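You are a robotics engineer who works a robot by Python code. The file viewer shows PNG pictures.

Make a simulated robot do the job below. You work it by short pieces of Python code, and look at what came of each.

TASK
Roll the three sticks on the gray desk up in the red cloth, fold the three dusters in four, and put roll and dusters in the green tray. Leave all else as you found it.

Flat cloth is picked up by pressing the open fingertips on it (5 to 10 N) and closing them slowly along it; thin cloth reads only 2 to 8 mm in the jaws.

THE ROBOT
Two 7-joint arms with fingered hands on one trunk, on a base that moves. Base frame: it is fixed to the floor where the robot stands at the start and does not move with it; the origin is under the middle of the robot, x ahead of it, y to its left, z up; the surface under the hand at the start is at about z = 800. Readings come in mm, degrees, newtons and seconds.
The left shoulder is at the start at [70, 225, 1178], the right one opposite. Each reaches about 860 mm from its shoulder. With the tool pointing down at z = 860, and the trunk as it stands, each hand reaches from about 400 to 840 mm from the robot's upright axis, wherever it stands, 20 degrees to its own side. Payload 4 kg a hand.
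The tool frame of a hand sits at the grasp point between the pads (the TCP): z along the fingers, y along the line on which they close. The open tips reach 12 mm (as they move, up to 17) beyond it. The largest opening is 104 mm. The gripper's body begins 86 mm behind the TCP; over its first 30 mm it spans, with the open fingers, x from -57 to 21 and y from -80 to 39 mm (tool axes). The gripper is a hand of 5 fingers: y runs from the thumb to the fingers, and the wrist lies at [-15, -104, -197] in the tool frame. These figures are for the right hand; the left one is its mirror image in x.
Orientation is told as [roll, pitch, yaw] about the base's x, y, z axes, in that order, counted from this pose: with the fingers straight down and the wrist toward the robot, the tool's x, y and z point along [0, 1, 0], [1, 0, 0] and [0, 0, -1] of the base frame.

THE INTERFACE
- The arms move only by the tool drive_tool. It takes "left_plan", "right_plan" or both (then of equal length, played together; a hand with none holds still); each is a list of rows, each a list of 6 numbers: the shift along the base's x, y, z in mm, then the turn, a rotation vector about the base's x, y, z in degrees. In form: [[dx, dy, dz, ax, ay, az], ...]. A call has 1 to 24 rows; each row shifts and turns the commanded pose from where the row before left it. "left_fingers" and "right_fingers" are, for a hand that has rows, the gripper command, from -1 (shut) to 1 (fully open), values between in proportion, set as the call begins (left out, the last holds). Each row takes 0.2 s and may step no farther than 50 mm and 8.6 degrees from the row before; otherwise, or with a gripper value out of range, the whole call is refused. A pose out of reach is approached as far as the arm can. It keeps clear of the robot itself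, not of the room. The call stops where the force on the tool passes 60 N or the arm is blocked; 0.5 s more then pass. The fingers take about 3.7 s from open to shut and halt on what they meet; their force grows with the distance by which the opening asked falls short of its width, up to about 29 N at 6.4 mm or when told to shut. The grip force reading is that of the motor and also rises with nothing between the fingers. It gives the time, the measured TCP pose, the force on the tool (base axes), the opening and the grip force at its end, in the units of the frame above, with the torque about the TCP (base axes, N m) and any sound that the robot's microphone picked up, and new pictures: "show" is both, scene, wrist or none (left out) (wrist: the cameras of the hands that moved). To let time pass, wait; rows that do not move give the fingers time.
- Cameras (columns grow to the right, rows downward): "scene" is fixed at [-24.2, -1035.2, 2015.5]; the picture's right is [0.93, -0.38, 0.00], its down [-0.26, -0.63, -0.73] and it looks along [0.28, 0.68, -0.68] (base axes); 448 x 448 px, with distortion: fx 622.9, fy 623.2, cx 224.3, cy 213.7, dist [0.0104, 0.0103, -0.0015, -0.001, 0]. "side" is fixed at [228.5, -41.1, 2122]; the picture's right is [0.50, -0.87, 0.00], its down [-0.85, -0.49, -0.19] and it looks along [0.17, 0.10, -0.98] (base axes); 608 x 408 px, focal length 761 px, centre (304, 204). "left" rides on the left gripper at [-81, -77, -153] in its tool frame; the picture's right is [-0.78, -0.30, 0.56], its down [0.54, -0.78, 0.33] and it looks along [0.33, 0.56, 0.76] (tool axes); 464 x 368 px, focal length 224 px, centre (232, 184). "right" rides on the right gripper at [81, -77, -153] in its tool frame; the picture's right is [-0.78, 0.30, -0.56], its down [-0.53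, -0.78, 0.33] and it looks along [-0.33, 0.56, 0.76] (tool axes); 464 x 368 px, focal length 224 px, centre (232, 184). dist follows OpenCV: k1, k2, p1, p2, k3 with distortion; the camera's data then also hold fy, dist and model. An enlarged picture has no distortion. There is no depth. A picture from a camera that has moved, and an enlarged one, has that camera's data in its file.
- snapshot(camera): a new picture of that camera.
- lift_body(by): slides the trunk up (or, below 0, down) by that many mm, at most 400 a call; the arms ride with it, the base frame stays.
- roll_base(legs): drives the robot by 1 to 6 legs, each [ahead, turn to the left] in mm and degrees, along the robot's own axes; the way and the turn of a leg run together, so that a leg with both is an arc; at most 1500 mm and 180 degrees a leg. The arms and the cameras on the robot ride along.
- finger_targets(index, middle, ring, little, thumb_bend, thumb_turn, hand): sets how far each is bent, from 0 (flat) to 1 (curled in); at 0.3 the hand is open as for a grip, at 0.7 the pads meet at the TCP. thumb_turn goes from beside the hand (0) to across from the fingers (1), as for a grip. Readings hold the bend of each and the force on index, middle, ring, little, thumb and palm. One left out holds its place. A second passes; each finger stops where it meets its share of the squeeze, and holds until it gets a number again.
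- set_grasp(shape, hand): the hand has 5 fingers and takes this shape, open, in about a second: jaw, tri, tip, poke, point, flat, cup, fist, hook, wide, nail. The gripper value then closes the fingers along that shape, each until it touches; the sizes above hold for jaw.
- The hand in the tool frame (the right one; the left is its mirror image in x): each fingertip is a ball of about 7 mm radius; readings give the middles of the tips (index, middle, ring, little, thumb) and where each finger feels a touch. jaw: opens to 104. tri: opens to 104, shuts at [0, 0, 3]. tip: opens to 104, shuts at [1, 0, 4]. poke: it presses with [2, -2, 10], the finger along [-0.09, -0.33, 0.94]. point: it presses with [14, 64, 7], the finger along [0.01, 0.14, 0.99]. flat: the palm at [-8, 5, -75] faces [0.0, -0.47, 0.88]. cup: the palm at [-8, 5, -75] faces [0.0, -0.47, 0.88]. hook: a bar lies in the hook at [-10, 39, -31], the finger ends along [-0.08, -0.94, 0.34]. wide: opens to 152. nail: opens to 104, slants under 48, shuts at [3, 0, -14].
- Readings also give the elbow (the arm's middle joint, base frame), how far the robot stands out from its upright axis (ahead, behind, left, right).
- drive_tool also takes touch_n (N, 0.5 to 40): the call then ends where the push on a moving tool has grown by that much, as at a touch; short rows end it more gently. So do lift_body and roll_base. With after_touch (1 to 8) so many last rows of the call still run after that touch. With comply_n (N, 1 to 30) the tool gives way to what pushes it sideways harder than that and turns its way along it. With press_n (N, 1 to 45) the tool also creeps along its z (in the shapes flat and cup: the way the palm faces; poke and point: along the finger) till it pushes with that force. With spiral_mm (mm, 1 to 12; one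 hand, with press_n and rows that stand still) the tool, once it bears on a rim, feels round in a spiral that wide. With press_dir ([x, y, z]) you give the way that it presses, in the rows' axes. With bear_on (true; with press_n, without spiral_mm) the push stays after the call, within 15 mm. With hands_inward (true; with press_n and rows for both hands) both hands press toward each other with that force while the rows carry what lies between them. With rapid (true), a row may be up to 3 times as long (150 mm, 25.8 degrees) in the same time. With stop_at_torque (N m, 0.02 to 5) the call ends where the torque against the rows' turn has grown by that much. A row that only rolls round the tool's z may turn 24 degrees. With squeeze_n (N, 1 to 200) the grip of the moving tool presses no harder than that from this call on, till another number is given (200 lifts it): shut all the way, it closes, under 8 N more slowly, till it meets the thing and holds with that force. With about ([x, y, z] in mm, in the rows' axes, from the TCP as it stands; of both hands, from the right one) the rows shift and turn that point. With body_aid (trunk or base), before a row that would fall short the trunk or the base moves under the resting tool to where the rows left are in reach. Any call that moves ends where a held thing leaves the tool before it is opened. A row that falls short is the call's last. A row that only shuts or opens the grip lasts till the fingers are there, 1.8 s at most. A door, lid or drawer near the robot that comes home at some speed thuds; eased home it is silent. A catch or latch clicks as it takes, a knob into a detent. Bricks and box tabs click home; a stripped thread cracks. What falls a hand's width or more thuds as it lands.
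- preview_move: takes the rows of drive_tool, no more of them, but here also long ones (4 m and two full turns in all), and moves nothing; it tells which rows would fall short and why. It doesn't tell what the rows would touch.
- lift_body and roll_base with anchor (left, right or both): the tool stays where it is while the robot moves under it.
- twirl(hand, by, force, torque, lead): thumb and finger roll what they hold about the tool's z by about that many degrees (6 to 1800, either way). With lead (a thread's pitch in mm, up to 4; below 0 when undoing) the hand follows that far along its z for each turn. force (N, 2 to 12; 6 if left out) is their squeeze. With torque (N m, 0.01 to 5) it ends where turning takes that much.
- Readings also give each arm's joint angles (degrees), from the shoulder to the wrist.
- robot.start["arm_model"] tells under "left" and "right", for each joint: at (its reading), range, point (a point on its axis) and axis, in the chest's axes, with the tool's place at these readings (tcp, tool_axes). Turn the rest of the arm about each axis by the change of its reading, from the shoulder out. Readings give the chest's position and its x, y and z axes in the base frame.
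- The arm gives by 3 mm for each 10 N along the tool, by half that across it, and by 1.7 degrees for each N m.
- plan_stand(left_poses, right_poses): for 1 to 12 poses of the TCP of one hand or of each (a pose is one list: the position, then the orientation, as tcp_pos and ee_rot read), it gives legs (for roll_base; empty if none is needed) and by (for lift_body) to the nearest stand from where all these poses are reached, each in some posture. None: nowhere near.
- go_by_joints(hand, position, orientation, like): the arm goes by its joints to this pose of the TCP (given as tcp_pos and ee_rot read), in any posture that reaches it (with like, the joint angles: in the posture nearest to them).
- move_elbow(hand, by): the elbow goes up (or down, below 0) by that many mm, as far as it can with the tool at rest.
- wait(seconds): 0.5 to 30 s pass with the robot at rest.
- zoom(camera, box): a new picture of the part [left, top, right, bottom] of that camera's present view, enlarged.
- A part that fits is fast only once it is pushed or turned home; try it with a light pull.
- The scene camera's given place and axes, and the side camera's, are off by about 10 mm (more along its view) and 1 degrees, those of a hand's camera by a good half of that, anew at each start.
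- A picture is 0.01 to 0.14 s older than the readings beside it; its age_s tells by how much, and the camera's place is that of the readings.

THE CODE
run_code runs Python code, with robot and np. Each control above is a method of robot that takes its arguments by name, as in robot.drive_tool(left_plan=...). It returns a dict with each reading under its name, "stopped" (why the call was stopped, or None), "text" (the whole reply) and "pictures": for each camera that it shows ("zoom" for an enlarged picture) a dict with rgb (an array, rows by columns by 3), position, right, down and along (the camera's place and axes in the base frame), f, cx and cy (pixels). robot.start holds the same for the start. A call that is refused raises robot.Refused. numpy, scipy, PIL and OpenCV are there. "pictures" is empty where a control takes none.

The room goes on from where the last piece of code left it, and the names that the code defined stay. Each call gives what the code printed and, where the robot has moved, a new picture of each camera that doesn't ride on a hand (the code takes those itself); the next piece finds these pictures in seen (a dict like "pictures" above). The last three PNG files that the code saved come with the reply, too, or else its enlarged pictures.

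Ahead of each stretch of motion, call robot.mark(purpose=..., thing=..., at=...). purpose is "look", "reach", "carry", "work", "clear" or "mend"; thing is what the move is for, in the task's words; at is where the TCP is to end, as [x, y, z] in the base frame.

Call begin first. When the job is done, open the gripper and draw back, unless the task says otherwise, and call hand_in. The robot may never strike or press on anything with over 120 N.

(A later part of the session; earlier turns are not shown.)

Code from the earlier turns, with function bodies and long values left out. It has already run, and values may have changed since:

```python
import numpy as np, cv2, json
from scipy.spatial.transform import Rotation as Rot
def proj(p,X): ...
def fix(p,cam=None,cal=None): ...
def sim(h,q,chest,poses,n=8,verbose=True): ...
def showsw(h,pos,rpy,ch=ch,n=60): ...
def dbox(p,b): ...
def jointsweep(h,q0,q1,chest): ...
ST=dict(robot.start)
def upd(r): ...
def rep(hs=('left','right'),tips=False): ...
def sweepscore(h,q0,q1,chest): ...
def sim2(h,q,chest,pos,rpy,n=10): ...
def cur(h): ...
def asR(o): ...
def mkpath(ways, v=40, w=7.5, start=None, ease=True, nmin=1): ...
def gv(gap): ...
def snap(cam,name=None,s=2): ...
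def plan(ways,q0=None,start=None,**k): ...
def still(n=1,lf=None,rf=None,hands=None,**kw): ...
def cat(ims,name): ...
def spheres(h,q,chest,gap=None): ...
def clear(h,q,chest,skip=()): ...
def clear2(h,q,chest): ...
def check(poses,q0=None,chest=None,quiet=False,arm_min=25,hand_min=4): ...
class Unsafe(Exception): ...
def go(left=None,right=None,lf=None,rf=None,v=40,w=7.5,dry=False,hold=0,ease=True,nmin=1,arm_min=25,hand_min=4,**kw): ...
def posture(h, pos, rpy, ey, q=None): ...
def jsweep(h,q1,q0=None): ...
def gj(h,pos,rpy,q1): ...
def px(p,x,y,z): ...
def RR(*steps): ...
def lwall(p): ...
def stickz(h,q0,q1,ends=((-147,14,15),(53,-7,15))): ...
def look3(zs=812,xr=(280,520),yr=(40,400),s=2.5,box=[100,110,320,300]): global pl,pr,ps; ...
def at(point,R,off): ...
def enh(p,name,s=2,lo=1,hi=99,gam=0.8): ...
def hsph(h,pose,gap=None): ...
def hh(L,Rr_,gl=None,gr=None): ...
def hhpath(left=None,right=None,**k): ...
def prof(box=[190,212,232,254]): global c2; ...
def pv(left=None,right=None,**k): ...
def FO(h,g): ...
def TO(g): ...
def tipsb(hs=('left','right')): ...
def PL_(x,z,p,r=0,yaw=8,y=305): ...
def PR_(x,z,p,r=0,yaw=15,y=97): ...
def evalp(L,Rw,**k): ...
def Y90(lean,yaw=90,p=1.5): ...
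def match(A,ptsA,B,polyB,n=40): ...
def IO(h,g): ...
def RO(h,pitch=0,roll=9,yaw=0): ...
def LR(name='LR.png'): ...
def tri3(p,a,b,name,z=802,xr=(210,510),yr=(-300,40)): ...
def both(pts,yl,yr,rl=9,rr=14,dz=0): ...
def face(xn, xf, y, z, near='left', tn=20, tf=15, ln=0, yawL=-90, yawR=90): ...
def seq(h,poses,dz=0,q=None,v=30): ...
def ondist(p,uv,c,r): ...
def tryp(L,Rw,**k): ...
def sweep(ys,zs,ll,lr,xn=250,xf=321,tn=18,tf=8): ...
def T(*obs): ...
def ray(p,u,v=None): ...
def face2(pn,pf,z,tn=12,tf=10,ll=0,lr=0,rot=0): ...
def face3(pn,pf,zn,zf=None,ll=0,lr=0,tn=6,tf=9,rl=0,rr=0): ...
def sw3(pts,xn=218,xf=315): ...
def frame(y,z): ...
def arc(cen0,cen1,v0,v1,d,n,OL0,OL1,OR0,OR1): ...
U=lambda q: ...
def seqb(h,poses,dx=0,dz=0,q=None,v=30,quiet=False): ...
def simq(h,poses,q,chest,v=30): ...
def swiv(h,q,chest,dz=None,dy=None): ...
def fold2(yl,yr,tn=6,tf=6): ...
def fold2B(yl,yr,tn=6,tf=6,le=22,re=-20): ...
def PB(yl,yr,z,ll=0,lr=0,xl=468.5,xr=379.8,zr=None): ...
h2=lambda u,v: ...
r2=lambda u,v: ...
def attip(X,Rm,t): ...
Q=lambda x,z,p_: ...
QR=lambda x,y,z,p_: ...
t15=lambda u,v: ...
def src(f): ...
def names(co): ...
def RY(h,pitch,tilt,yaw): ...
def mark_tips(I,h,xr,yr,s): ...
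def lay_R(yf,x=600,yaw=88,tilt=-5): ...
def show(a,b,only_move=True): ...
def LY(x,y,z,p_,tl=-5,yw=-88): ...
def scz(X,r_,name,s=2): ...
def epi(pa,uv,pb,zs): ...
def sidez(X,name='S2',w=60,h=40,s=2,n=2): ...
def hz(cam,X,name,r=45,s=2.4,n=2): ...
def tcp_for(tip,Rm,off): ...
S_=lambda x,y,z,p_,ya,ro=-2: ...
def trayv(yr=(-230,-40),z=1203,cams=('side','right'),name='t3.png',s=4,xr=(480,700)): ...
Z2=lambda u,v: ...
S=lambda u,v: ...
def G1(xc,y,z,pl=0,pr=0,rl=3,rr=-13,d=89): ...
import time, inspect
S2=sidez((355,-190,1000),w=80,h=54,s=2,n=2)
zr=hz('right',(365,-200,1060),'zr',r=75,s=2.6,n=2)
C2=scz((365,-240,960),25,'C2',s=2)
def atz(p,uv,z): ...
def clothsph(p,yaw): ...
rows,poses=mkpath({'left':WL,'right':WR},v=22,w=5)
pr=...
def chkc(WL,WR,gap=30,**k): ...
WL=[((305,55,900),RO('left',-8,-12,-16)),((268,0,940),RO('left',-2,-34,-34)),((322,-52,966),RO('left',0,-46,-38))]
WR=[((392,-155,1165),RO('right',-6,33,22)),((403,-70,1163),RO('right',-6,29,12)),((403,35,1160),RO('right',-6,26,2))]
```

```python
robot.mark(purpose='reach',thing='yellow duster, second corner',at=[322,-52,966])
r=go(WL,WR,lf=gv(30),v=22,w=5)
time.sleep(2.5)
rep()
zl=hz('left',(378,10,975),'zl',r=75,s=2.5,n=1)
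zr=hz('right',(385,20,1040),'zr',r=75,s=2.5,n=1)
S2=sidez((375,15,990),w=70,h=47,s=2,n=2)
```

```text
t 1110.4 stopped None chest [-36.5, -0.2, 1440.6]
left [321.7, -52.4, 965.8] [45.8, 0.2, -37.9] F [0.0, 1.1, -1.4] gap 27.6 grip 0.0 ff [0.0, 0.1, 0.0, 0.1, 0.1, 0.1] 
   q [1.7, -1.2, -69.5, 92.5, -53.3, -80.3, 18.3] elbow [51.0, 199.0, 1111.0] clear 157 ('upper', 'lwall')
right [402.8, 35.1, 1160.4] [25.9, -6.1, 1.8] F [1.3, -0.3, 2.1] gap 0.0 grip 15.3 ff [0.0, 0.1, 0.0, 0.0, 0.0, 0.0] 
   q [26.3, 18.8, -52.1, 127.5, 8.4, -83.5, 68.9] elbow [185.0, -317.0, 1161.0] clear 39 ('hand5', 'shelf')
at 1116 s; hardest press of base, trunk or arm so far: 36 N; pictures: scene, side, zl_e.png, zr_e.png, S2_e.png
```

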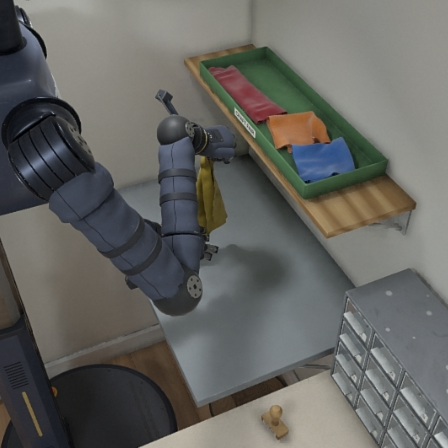

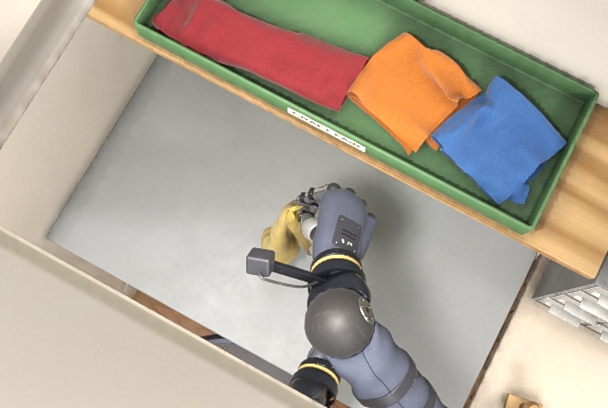

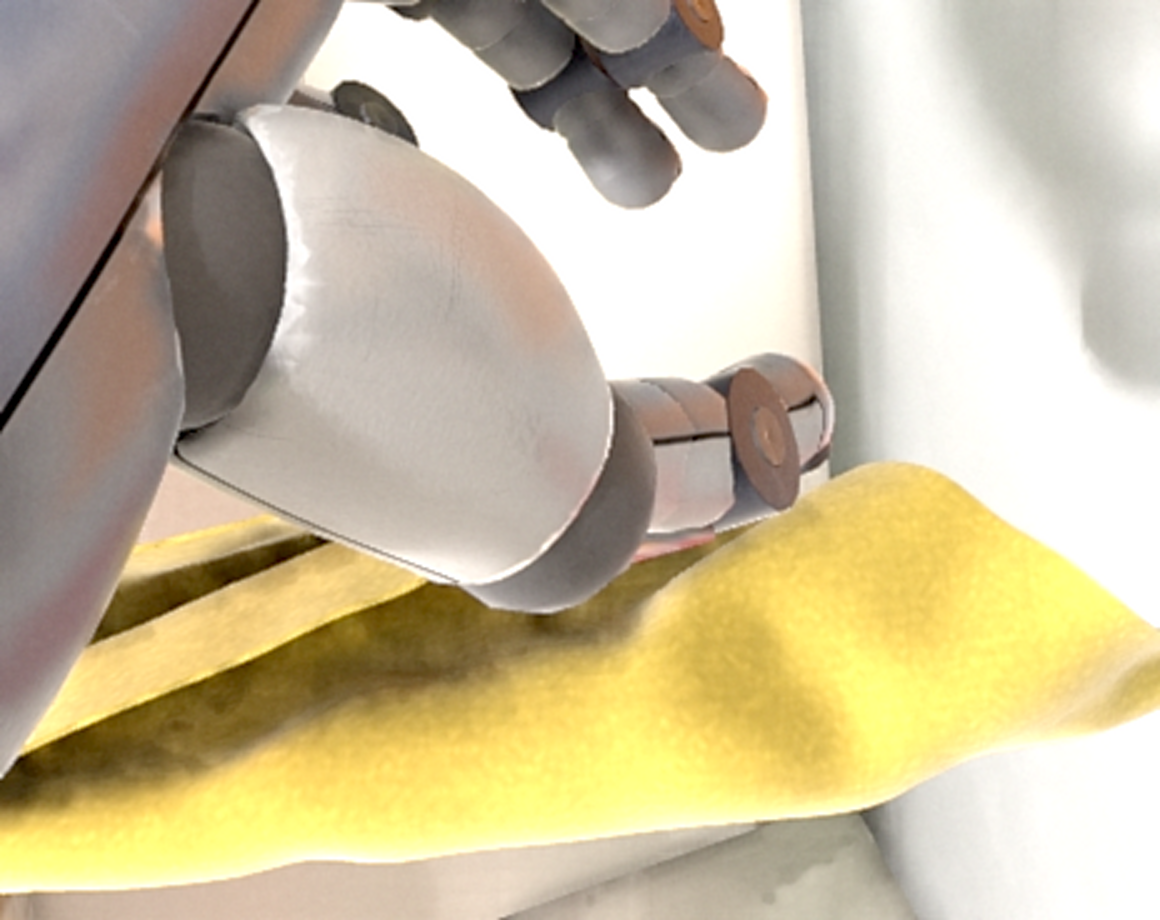

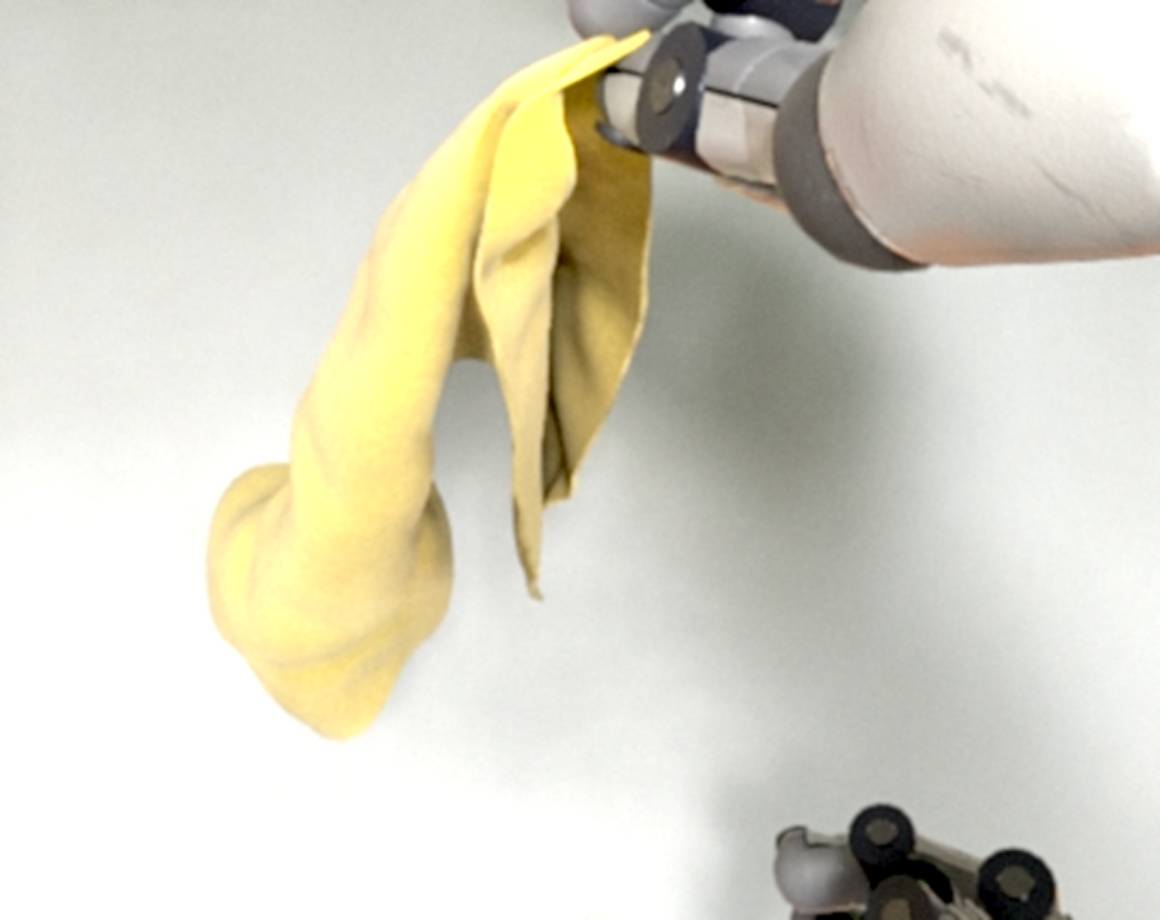

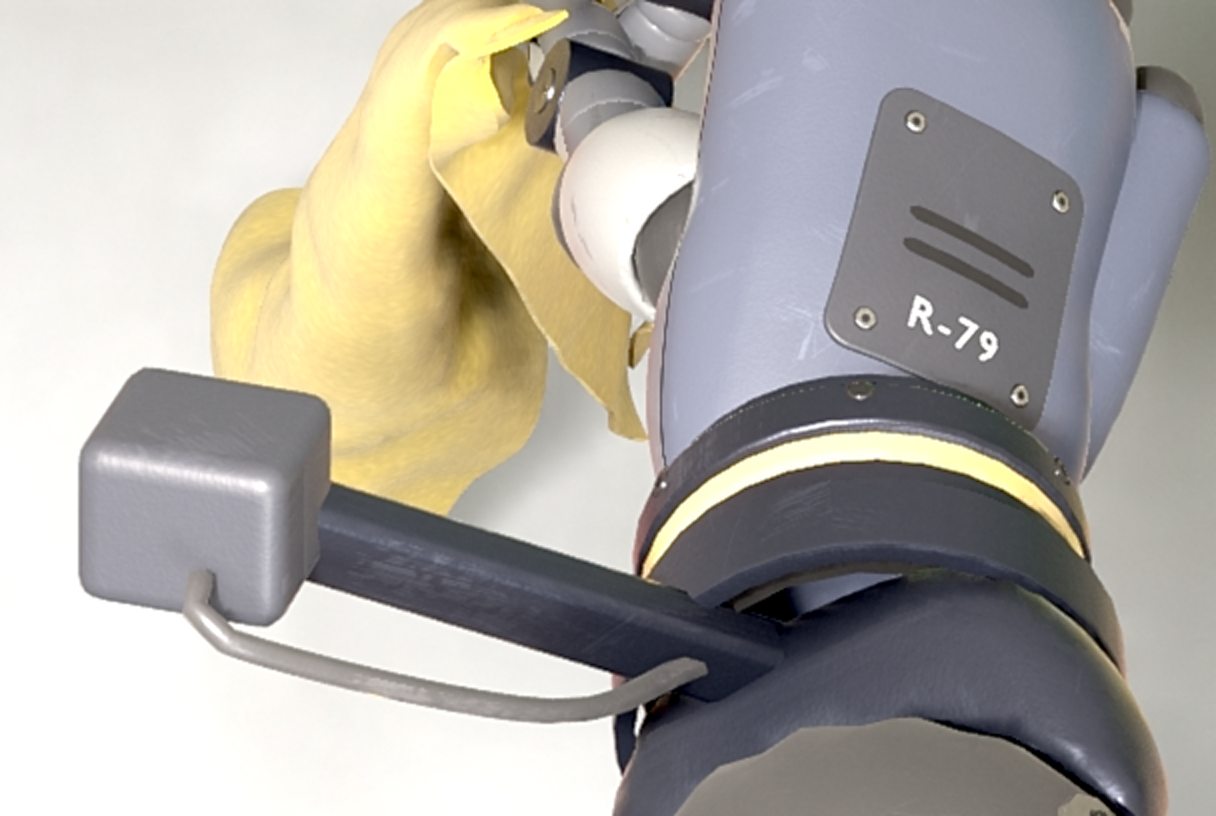

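```python
C=scz((385,15,985),30,'C',s=2)
```

```text
C (448, 448, 3) 4654.3 330.9 191.8
at 1116 s; hardest press of base, trunk or arm so far: 36 N; pictures: C.png, C_e.png
```

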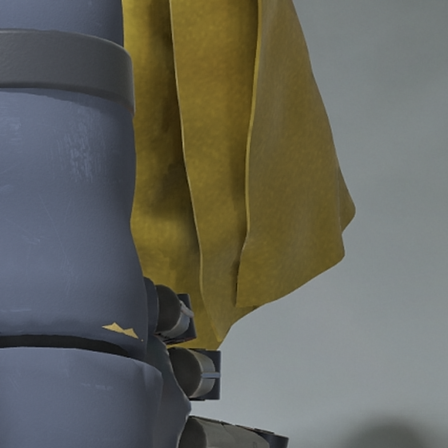

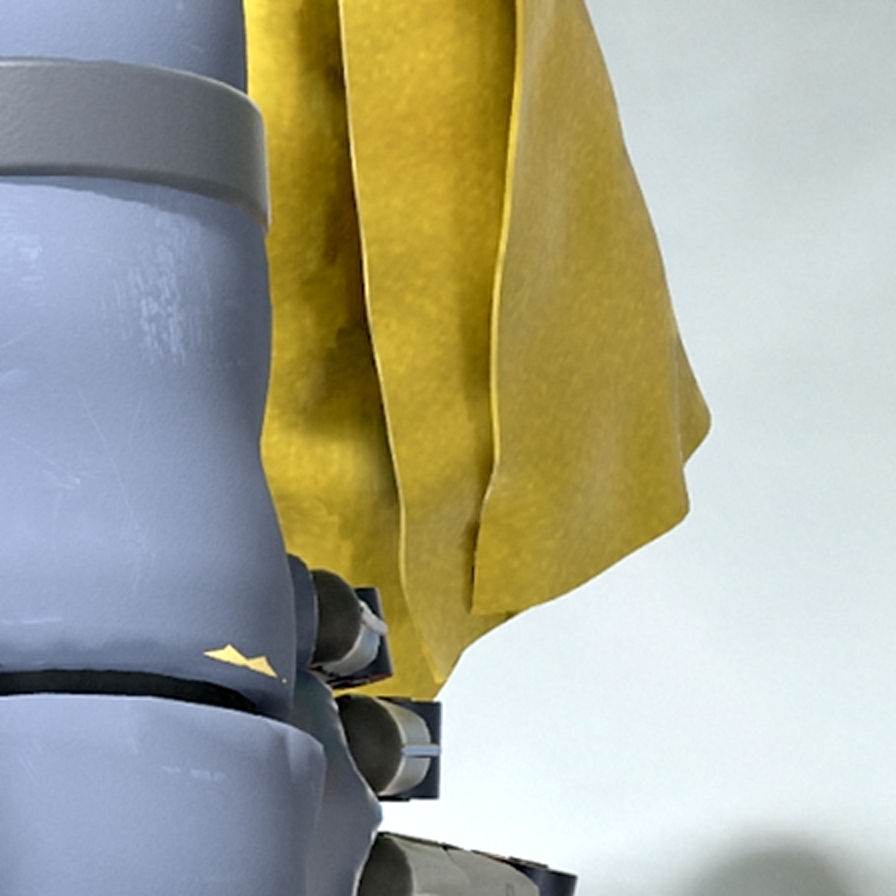

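```python
print('A',T((zr,(542/2.5,600/2.5)),(C,(442/2,683/2)),(S2,(647/2,440/2))))
print('A2',T((zr,(542/2.5,600/2.5)),(C,(442/2,683/2))))
print('B',T((zr,(571/2.5,497/2.5)),(C,(474/2,612/2))))
hemS=np.array([(432,160),(470,225),(512,285),(530,315),(555,350),(563,367),(590,393),(610,412),(612,432),(647,440)])/2
hemC=np.array([(342,0),(352,150),(366,300),(385,410),(402,500),(403,580),(420,640),(442,683)])/2
print(match(fix(C),hemC,fix(S2),hemS))
hemBC=np.array([(520,10),(512,150),(498,280),(497,460),(484,510),(474,612)])/2
hemBr=np.array([(651,160),(646,300),(630,360),(605,420),(577,470),(571,497)])/2.5
print(match(fix(C),hemBC,fix(zr),hemBr))
```

```text
A (array([380.3,  10.4, 938.6]), [0.8, 0.2, 0.6])
A2 (array([380.6,  10.4, 938.5]), [0.5, 0.5])
B (array([394.9,  13.4, 950.7]), [7.6, 7.6])
(np.float64(171.0), np.float64(0.0)) [236. 113.] [ 380.8   46.6 1058.9] [0.0, 0.0]
(np.float64(176.0), np.float64(75.0)) [260. 149.] [ 377.3   35.4 1037.1] [0.0, 0.0]
(np.float64(183.0), np.float64(150.0)) [278. 176.] [ 375.8   27.5 1011.7] [0.0, 0.0]
(np.float64(192.5), np.float64(205.0)) [279. 179.] [378.6  28.5 985.6] [0.0, 0.0]
(np.float64(201.0), np.float64(250.0)) [279. 179.] [381.6  29.9 963.1] [0.0, 0.0]
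(np.float64(201.5), np.float64(290.0)) [306. 213.] [376.   16.  958.8] [0.0, 0.0]
(np.float64(210.0), np.float64(320.0)) [305. 210.] [379.2  17.7 942.3] [0.0, 0.0]
(np.float64(221.0), np.float64(341.5)) [276. 173.] [389.7  35.6 912.5] [0.0, 0.0]
None
(np.float64(260.0), np.float64(5.0)) [255. 134.] [ 401.    20.1 1070.2] [0.0, 0.0]
(np.float64(256.0), np.float64(75.0)) [246. 159.] [ 398.2   18.1 1043.4] [0.0, 0.0]
(np.float64(249.0), np.float64(140.0)) [235. 180.] [ 395.    17.6 1017.2] [0.0, 0.0]
(np.float64(248.5), np.float64(230.0)) [228. 199.] [393.8  15.  980.5] [0.9, 0.9]
(np.float64(242.0), np.float64(255.0)) [228. 199.] [393.7  14.6 971.1] [3.5, 3.5]
(np.float64(237.0), np.float64(306.0)) [228. 199.] [394.9  13.4 950.7] [7.6, 7.6]
None
at 1116 s; hardest press of base, trunk or arm so far: 36 N; pictures: none, as the robot has not moved
```

```python
Rl=RO('left',0,-56,-42)
robot.mark(purpose='reach',thing='yellow duster, second corner',at=[379,22,958])
r=go(left=[((345,-16,961),RO('left',0,-54,-42)),((363,3,959),Rl)],lf=gv(19),v=12,w=4)
time.sleep(1.0)
rep(('left',),True)
zr=hz('right',(380,15,965),'zr',r=38,s=2.2,n=2)
C=scz((380,15,965),22,'C',s=1.5)
zl=hz('left',(378,15,960),'zl',r=55,s=2,n=1)
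```

```text
t 1118.1 stopped None chest [-36.3, 0.0, 1440.6]
left [363.1, 3.7, 958.8] [55.8, 0.1, -41.8] F [-0.6, 0.4, -1.8] gap 18.6 grip 0.0 ff [0.0, 0.0, 0.0, 0.1, 0.0, 0.0] 
   q [4.9, 6.8, -69.2, 92.7, -55.9, -75.6, 17.0] elbow [69.0, 246.0, 1113.0] clear 130 ('fore0.0', 'lwall')
   tips [[-8.6, 15.9, 3.3], [8.2, 16.6, 4.1], [24.7, -7.1, -56.1], [36.8, -8.5, -62.1], [-0.4, -16.8, 3.5]] bend [0.63, 0.63, 0.95, 0.96, 0.63, 1.0]
C (448, 448, 3) 6336.3 389.7 119.4
at 1118 s; hardest press of base, trunk or arm so far: 36 N; pictures: scene, side, C.png, C_e.png, zl_e.png
```

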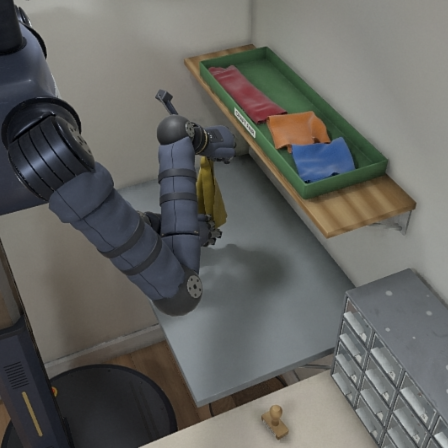

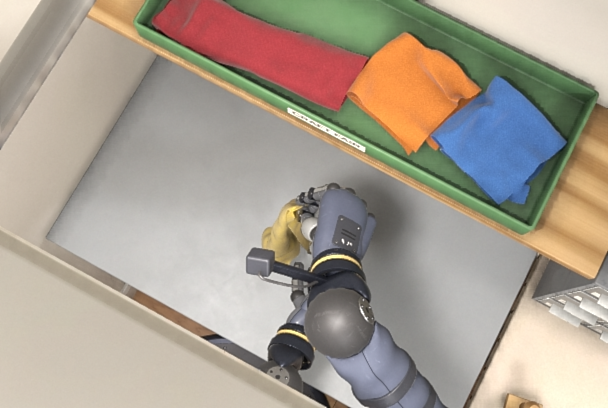

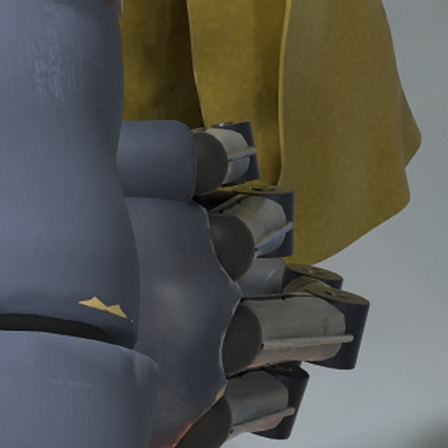

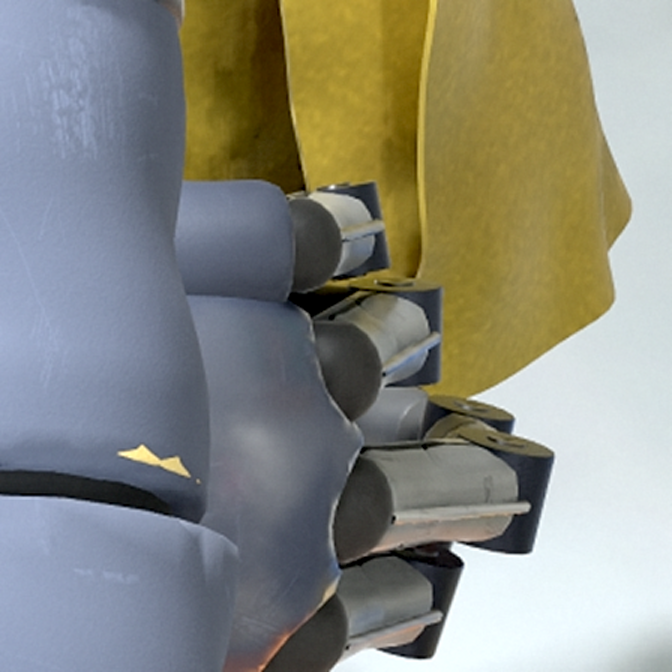

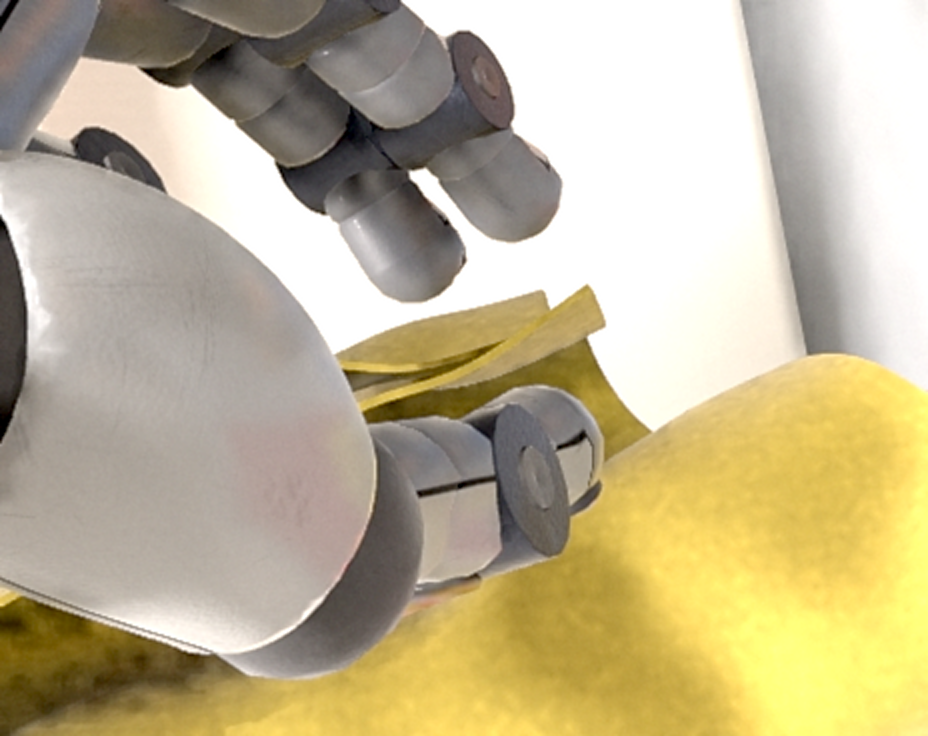

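View /tmp/zr_e.png

```text
The path /tmp/zr_e.png does not exist. Please provide a valid path.
```

```python
zr=hz('right',(380,15,965),'zr',r=38,s=2.4,n=3)
pl,Rl_=cur('left'); Rl_=asR(Rl_)
for t in np.array(ST['left_fingertips'])[[0,1,4]]:
    X=pl+Rl_@t; print(X.round(1),(2.4*proj(fix(zr),X)).round(0),(2*proj(fix(zl),X)).round(0))
for X in [(380.4,10.4,938.6),(376,16,959),(394.9,13.4,950.7),(394,15,980)]:
    print(X,(2.4*proj(fix(zr),np.array(X))).round(0),(2*proj(fix(zl),np.array(X))).round(0))
```

```text
[373.5  -8.5 949.8] [698. 592.] [511. 202.]
[380.8  -1.4 963.2] [684. 490.] [416. 261.]
[352.4  16.9 956.5] [455. 693.] [541. 459.]
(380.4, 10.4, 938.6) [564. 492.] [604. 291.]
(376, 16, 959) [535. 482.] [480. 381.]
(394.9, 13.4, 950.7) [595. 349.] [504. 298.]
(394, 15, 980) [618. 298.] [316. 367.]
at 1118 s; hardest press of base, trunk or arm so far: 36 N; pictures: zr_e.png
```

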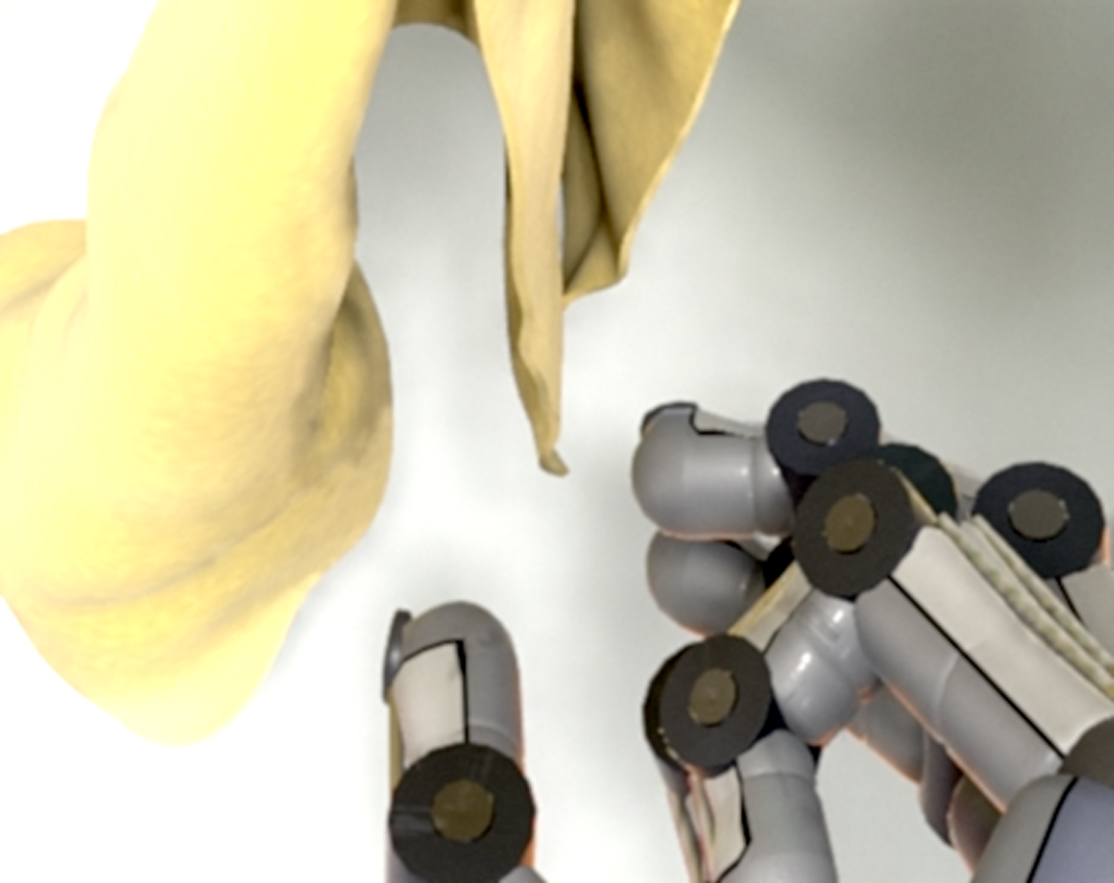

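```python
print('B tip',T((zr,(565/2.4,303/2.4)),(zl,(542/2,292/2))),'A tip',T((zr,(566/2.4,471/2.4)),(zl,(588/2,287/2))))
Xs=atz(fix(zr),(544/2.4,420/2.4),955); Xs2=atz(zr,(544/2.4,420/2.4),955); print(Xs,Xs2)
Rl=RO('left',0,-67,-61)
P=tcp_for(Xs2,Rl,(0,0,3.6)); print(P)
W=[((P+np.array([363,3,959]))/2+[-1,1,0],RO('left',0,-64,-56)),(P,Rl)]
print(evalp(W,None,v=5,w=3.5))
r=go(left=W,v=5,w=3.5)
time.sleep(0.8)
rep(('left',))
zr=hz('right',(380,15,965),'zr',r=38,s=2.4,n=2)
zl=hz('left',(382,18,955),'zl',r=55,s=2,n=1)
```

```text
B tip (array([400.9,  17.7, 943.7]), [1.0, 1.0]) A tip (array([382.7,  10.7, 940.1]), [0.5, 0.5])
[375.6  22.9 955. ] [383.8  17.1 955. ]
[380.9  15.5 956.4]
{'left': (67, 119, 309, 31, np.float64(0.0))}
t 1119.9 stopped None chest [-36.1, 0.2, 1440.5]
left [381.3, 15.3, 956.4] [67.1, -0.1, -61.2] F [-0.9, 0.0, -1.6] gap 18.6 grip 0.0 ff [0.1, 0.0, 0.0, 0.1, 0.0, 0.0] 
   q [9.7, 18.3, -76.9, 94.2, -61.7, -62.0, 17.8] elbow [92.0, 310.0, 1126.0] clear 66 ('fore0.0', 'lwall')
at 1120 s; hardest press of base, trunk or arm so far: 36 N; pictures: scene, side, zr_e.png, zl_e.png
```

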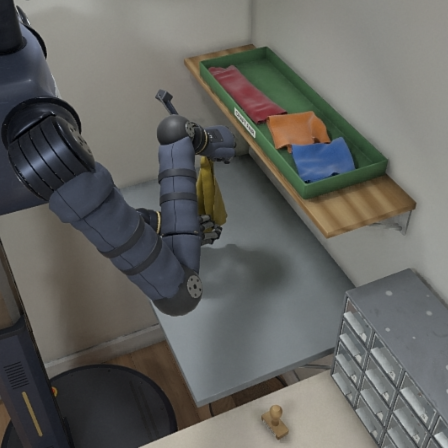

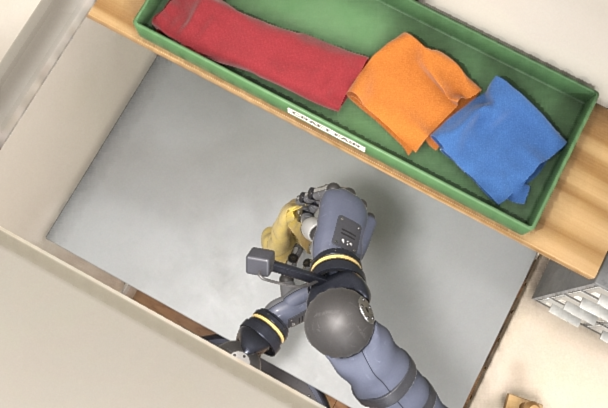

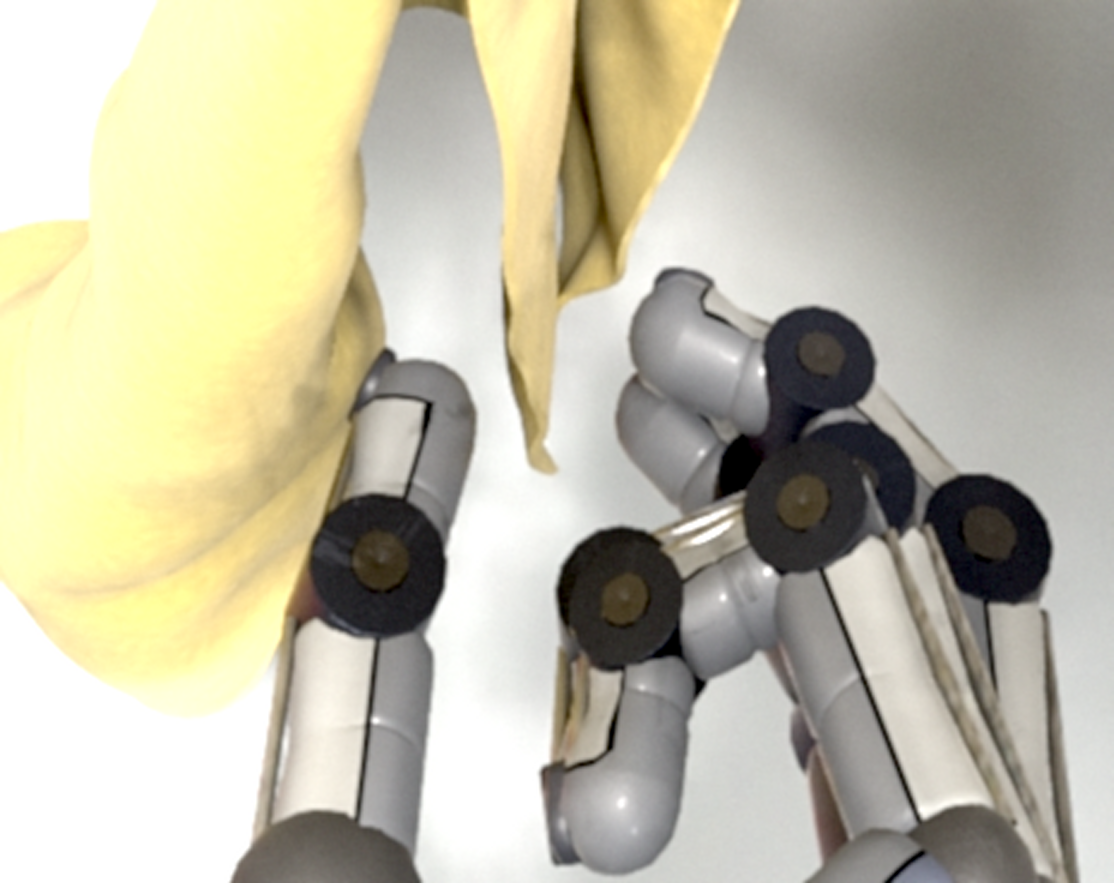

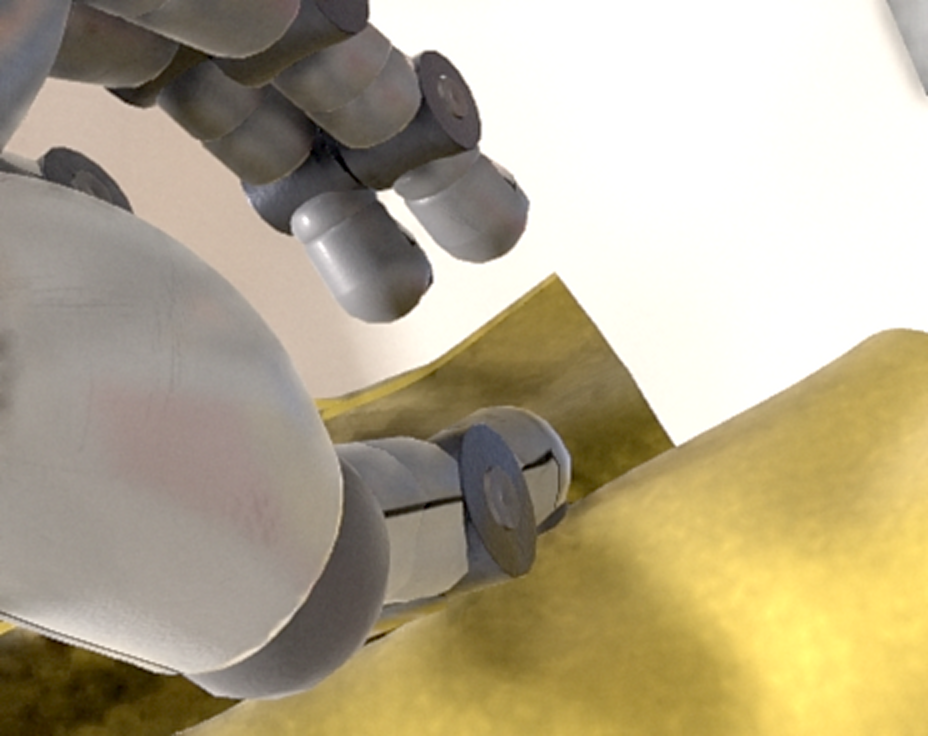

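```python
P2=P+np.array([2.6,1.8,0])
r=go(left=[(P2,Rl)],lf=-1,v=3,w=3,ease=False,hold=6,squeeze_n=15)
time.sleep(0.4)
rep(('left',))
zr=hz('right',(380,15,965),'zr',r=38,s=2.4,n=2)
zl=hz('left',(382,18,955),'zl',r=55,s=2,n=1)
```

```text
{'left_mean force': [-0.45, -0.07, -1.58], 'right_mean force': [0.99, -0.62, 2.14]}
t 1121.8 stopped None chest [-36.3, 0.0, 1440.5]
left [383.3, 17.6, 956.2] [67.0, -0.2, -61.2] F [-0.4, -0.1, -1.6] gap 0.0 grip 14.9 ff [0.0, 0.0, 0.1, 0.0, 0.0, 0.0] 
   q [9.8, 18.6, -76.7, 94.2, -61.5, -61.7, 17.9] elbow [93.0, 312.0, 1127.0] clear 64 ('fore0.0', 'lwall')
at 1123 s; hardest press of base, trunk or arm so far: 36 N; pictures: scene, side, zr_e.png, zl_e.png
```

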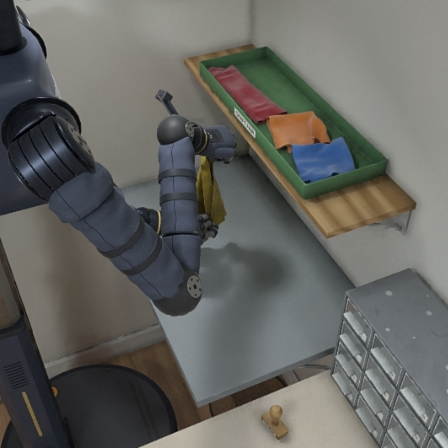

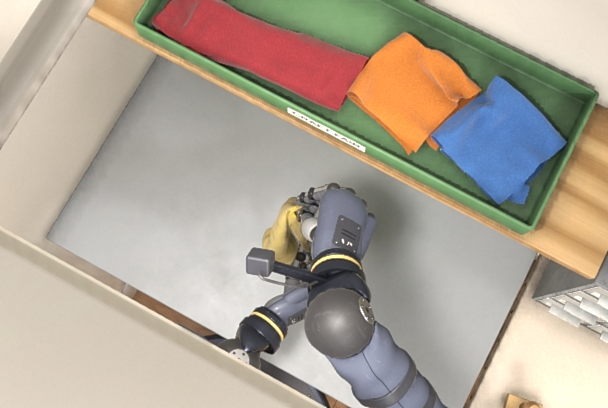

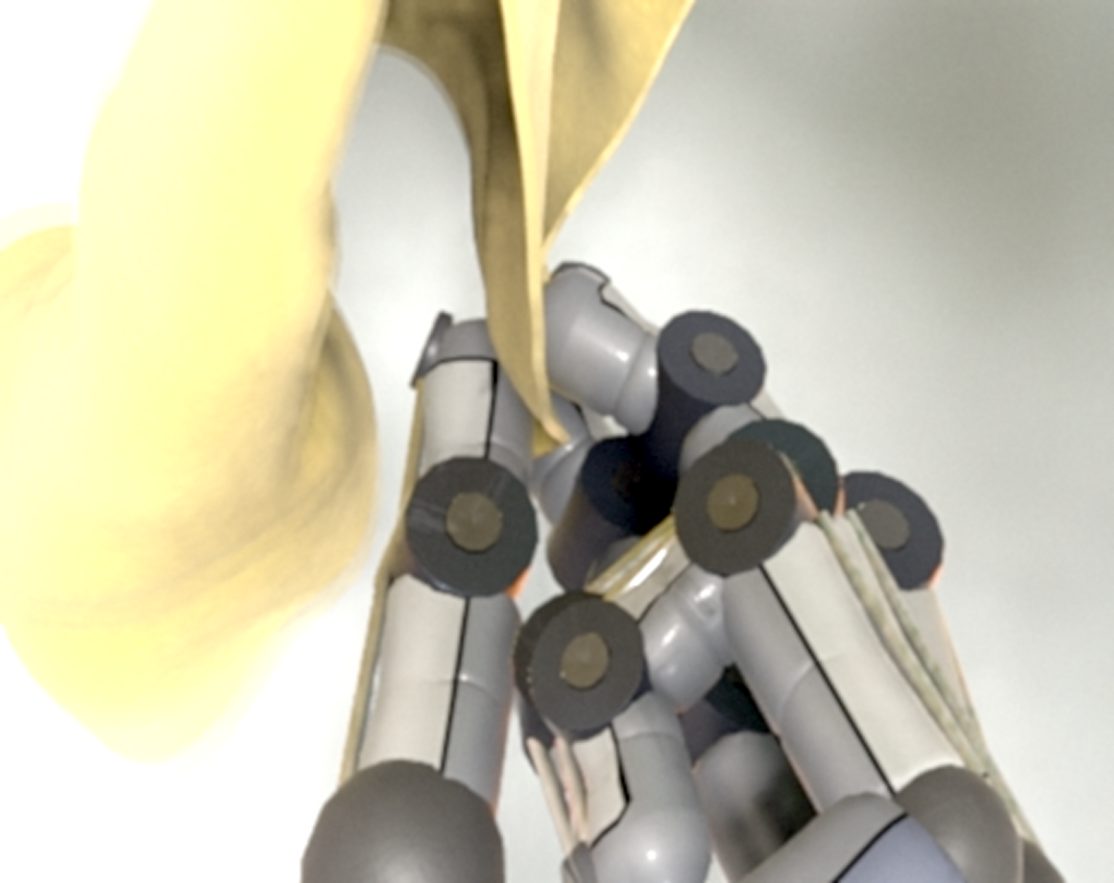

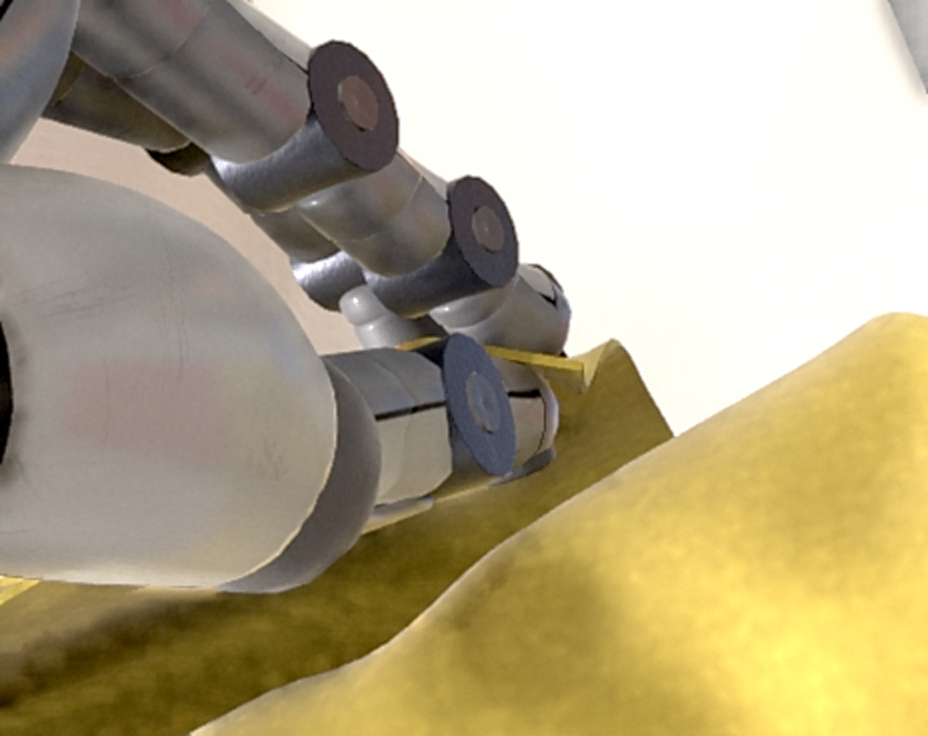

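```python
def foldposes(th,c0,yl,yr,rl=0,rr=15,pl_=-6,pr_=-12,d=200):
    v=np.array([np.cos(np.radians(th)),np.sin(np.radians(th)),0]); u=np.array([v[1],-v[0],0])
    prof=[(0,1066),(-4,1050),(8,1026),(60,979),(125,922),(165,918),(130,913),(90,895),(52,864),(22,826)]
    L=[(np.array([c0[0],c0[1],z])+u*s+v*d/2,RO('left',pl_,rl,yl)) for s,z in prof]
    Rw=[(np.array([c0[0],c0[1],z])+u*s-v*d/2,RO('right',pr_,rr,yr)) for s,z in prof]
    return L,Rw
ql=np.array(ST['left_joint angles'],float); qr=np.array(ST['right_joint angles'],float); chest=np.array(ST['chest position'])
for th,c0,yl,yr in [(135,(330,-150),-70,40),(135,(340,-150),-60,40),(150,(345,-150),-75,45),(165,(350,-140),-75,45),(120,(340,-130),-60,30)]:
    L,Rw=foldposes(th,c0,yl,yr)
    L0=[((335,0,1010),RO('left',0,-45,-65))]+L; R0w=[((405,-30,1150),RO('right',-8,24,15))]+Rw
    print(th,c0,'L',L[0][0].round(0),L[5][0].round(0),'R',Rw[0][0].round(0),Rw[5][0].round(0))
    print('   ',simq('left',L0,ql,chest)[1]); print('   ',simq('right',R0w,qr,chest)[1]); print('    hh',hh(L[0],Rw[0],0,0))
    print('   ',tryp(L0,R0w,v=100,w=8.4) if False else '')
```

```text
135 (330, -150) L [ 259.  -79. 1066.] [376.  37. 918.] R [ 401. -221. 1066.] [ 517. -104.  918.]
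    {'arm': (-9, 'lwall'), 'hand': (57, 'hand10', 'desk'), 'mg': (16, 4), 'er': 0.0, 'ey': 385}
    {'arm': (65, 'shelf'), 'hand': (17, 'hand8', 'shelf'), 'mg': (15, 4), 'er': 0.0, 'ey': -340}
    hh (146, 7, 15)
    
135 (340, -150) L [ 269.  -79. 1066.] [386.  37. 918.] R [ 411. -221. 1066.] [ 527. -104.  918.]
    {'arm': (0, 'lwall'), 'hand': (57, 'hand10', 'desk'), 'mg': (17, 4), 'er': 0.0, 'ey': 376}
    {'arm': (58, 'shelf'), 'hand': (10, 'hand8', 'shelf'), 'mg': (15, 4), 'er': 0.0, 'ey': -340}
    hh (146, 7, 15)
    
150 (345, -150) L [ 258. -100. 1066.] [341.  43. 918.] R [ 432. -200. 1066.] [514. -57. 918.]
    {'arm': (-22, 'lwall'), 'hand': (57, 'hand10', 'desk'), 'mg': (18, 4), 'er': 0.0, 'ey': 399}
    {'arm': (58, 'shelf'), 'hand': (-7, 'hand8', 'shelf'), 'mg': (15, 4), 'er': 0.0, 'ey': -340}
    hh (124, 9, 15)
    
165 (350, -140) L [ 253. -114. 1066.] [296.  45. 918.] R [ 447. -166. 1066.] [489.  -7. 918.]
    {'arm': (-37, 'lwall'), 'hand': (57, 'hand10', 'desk'), 'mg': (18, 4), 'er': 0.0, 'ey': 413}
    {'arm': (74, 'shelf'), 'hand': (-13, 'hand8', 'shelf'), 'mg': (15, 4), 'er': 0.0, 'ey': -341}
    hh (91, 8, 15)
    
120 (340, -130) L [ 290.  -43. 1066.] [433.  39. 918.] R [ 390. -217. 1066.] [ 533. -134.  918.]
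    {'arm': (13, 'lwall'), 'hand': (57, 'hand10', 'desk'), 'mg': (16, 4), 'er': 0.0, 'ey': 364}
    {'arm': (73, 'shelf'), 'hand': (25, 'hand8', 'shelf'), 'mg': (15, 4), 'er': 0.0, 'ey': -341}
    hh (150, 5, 0)
at 1123 s; hardest press of base, trunk or arm so far: 36 N; pictures: none, as the robot has not moved
```

```python
for th,c0,yl,rl,pl_,yr,pr_ in [(135,(345,-180),-65,0,-6,35,-16),(135,(345,-180),-65,-20,0,35,-16),(135,(345,-180),-70,-15,10,35,-16),(135,(345,-165),-65,-25,5,35,-16),(130,(345,-170),-65,-15,5,30,-16),(140,(345,-190),-70,-15,5,35,-18)]:
    L,Rw=foldposes(th,c0,yl,yr,rl=rl,pl_=pl_,pr_=pr_)
    L0=[((335,-10,1005),RO('left',0,-45,-65))]+L; R0w=[((408,-50,1150),RO('right',-10,24,15))]+Rw
    print(th,c0,yl,rl,pl_,'L',L[0][0].round(0),L[5][0].round(0),'R',Rw[0][0].round(0),Rw[5][0].round(0))
    print('   ',simq('left',L0,ql,chest)[1]); print('   ',simq('right',R0w,qr,chest)[1]); print('    hh',hh(L[0],Rw[0],0,0))
    def longrows(h,W):
        p,R_=cur(h); R_=asR(R_); out=[]
        for P_,Q in W:
            out.append((np.r_[np.array(P_)-p,np.degrees(Rot.from_matrix(Q@R_.T).as_rotvec())]).round(2).tolist()); p=np.array(P_,float); R_=Q
        return out
    print('   ',robot.preview_move(left_plan=longrows('left',L0),right_plan=longrows('right',R0w))['text'].split('\n')[0][:260])
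```

```text
135 (345, -180) -65 0 -6 L [ 274. -109. 1066.] [391.   7. 918.] R [ 416. -251. 1066.] [ 532. -134.  918.]
    {'arm': (27, 'lwall'), 'hand': (57, 'hand10', 'desk'), 'mg': (21, 4), 'er': 0.0, 'ey': 350}
    {'arm': (75, 'shelf'), 'hand': (11, 'hand8', 'shelf'), 'mg': (14, 4), 'er': 0.0, 'ey': -339}
    hh (137, 7, 15)
    every row is in reach
135 (345, -180) -65 -20 0 L [ 274. -109. 1066.] [391.   7. 918.] R [ 416. -251. 1066.] [ 532. -134.  918.]
    {'arm': (41, 'lwall'), 'hand': (58, 'hand10', 'desk'), 'mg': (23, 4), 'er': 0.0, 'ey': 335}
    {'arm': (75, 'shelf'), 'hand': (11, 'hand8', 'shelf'), 'mg': (14, 4), 'er': 0.0, 'ey': -339}
    hh (124, 9, 15)
    every row is in reach
135 (345, -180) -70 -15 10 L [ 274. -109. 1066.] [391.   7. 918.] R [ 416. -251. 1066.] [ 532. -134.  918.]
    {'arm': (47, 'lwall'), 'hand': (66, 'hand10', 'desk'), 'mg': (20, 6), 'er': 0.0, 'ey': 329}
    {'arm': (75, 'shelf'), 'hand': (11, 'hand8', 'shelf'), 'mg': (14, 4), 'er': 0.0, 'ey': -339}
    hh (116, 9, 15)
    every row is in reach
135 (345, -165) -65 -25 5 L [ 274.  -94. 1066.] [391.  22. 918.] R [ 416. -236. 1066.] [ 532. -119.  918.]
    {'arm': (47, 'lwall'), 'hand': (60, 'hand10', 'desk'), 'mg': (23, 4), 'er': 0.0, 'ey': 330}
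    {'arm': (76, 'shelf'), 'hand': (12, 'hand8', 'shelf'), 'mg': (14, 4), 'er': 0.0, 'ey': -339}
    hh (118, 9, 15)
    every row is in reach
130 (345, -170) -65 -15 5 L [ 281.  -93. 1066.] [407.  13. 918.] R [ 409. -247. 1066.] [ 536. -141.  918.]
    {'arm': (47, 'lwall'), 'hand': (63, 'hand10', 'desk'), 'mg': (23, 4), 'er': 0.0, 'ey': 329}
    {'arm': (84, 'shelf'), 'hand': (20, 'hand8', 'shelf'), 'mg': (14, 4), 'er': 0.0, 'ey': -339}
    hh (122, 9, 15)
    every row is in reach
140 (345, -190) -70 -15 5 L [ 268. -126. 1066.] [374.   1. 918.] R [ 422. -254. 1066.] [ 528. -128.  918.]
    {'arm': (47, 'lwall'), 'hand': (63, 'hand10', 'desk'), 'mg': (23, 2), 'er': 0.0, 'ey': 329}
    {'arm': (84, 'shelf'), 'hand': (8, 'hand8', 'shelf'), 'mg': (14, 4), 'er': 0.0, 'ey': -339}
    hh (111, 9, 15)
    every row is in reach
at 1123 s; hardest press of base, trunk or arm so far: 36 N; pictures: scene, side
```

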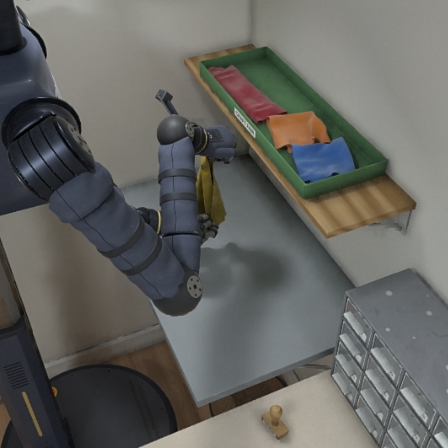

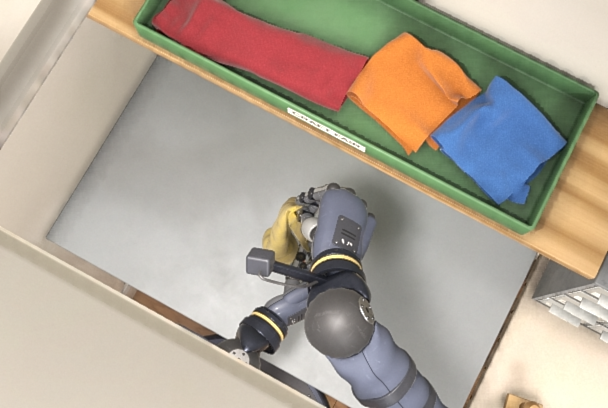

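```python
TH=132; vv=np.array([np.cos(np.radians(TH)),np.sin(np.radians(TH)),0]); uu=np.array([vv[1],-vv[0],0]); c0=np.array([342,-168,1070.])
OLs=RO('left',4,-15,-65); ORs=RO('right',-16,15,32)
WL=[((325,-12,985),RO('left',0,-54,-62)),((285,-22,1035),RO('left',2,-36,-63)),((276,-55,1064),RO('left',3,-22,-64)),(c0+vv*95,OLs)]
WR=[((405,22,1157),RO('right',-8,25,4)),((408,-45,1135),RO('right',-11,22,12)),((409,-150,1098),RO('right',-14,18,23)),(c0-vv*95,ORs)]
print(evalp(WL,WR,v=18,w=5)); 
rows,poses=mkpath({'left':WL,'right':WR},v=18,w=5)
print([round(float(np.linalg.norm(a[0]-b[0]))) for a,b in zip(poses['left'],poses['right'])])
print(tryp(WL,WR,v=19,w=5))
```

```text
{'left': (63, 129, 313, 16, np.float64(0.0)), 'right': (189, 22, -318, 14, np.float64(0.0)), 'hh': (62, 8, 10)}
[205, 202, 199, 195, 190, 180, 170, 163, 159, 157, 156, 157, 160, 163, 167, 171, 175, 180, 184, 188, 190]
every row is in reach
at 1123 s; hardest press of base, trunk or arm so far: 36 N; pictures: scene, side
```

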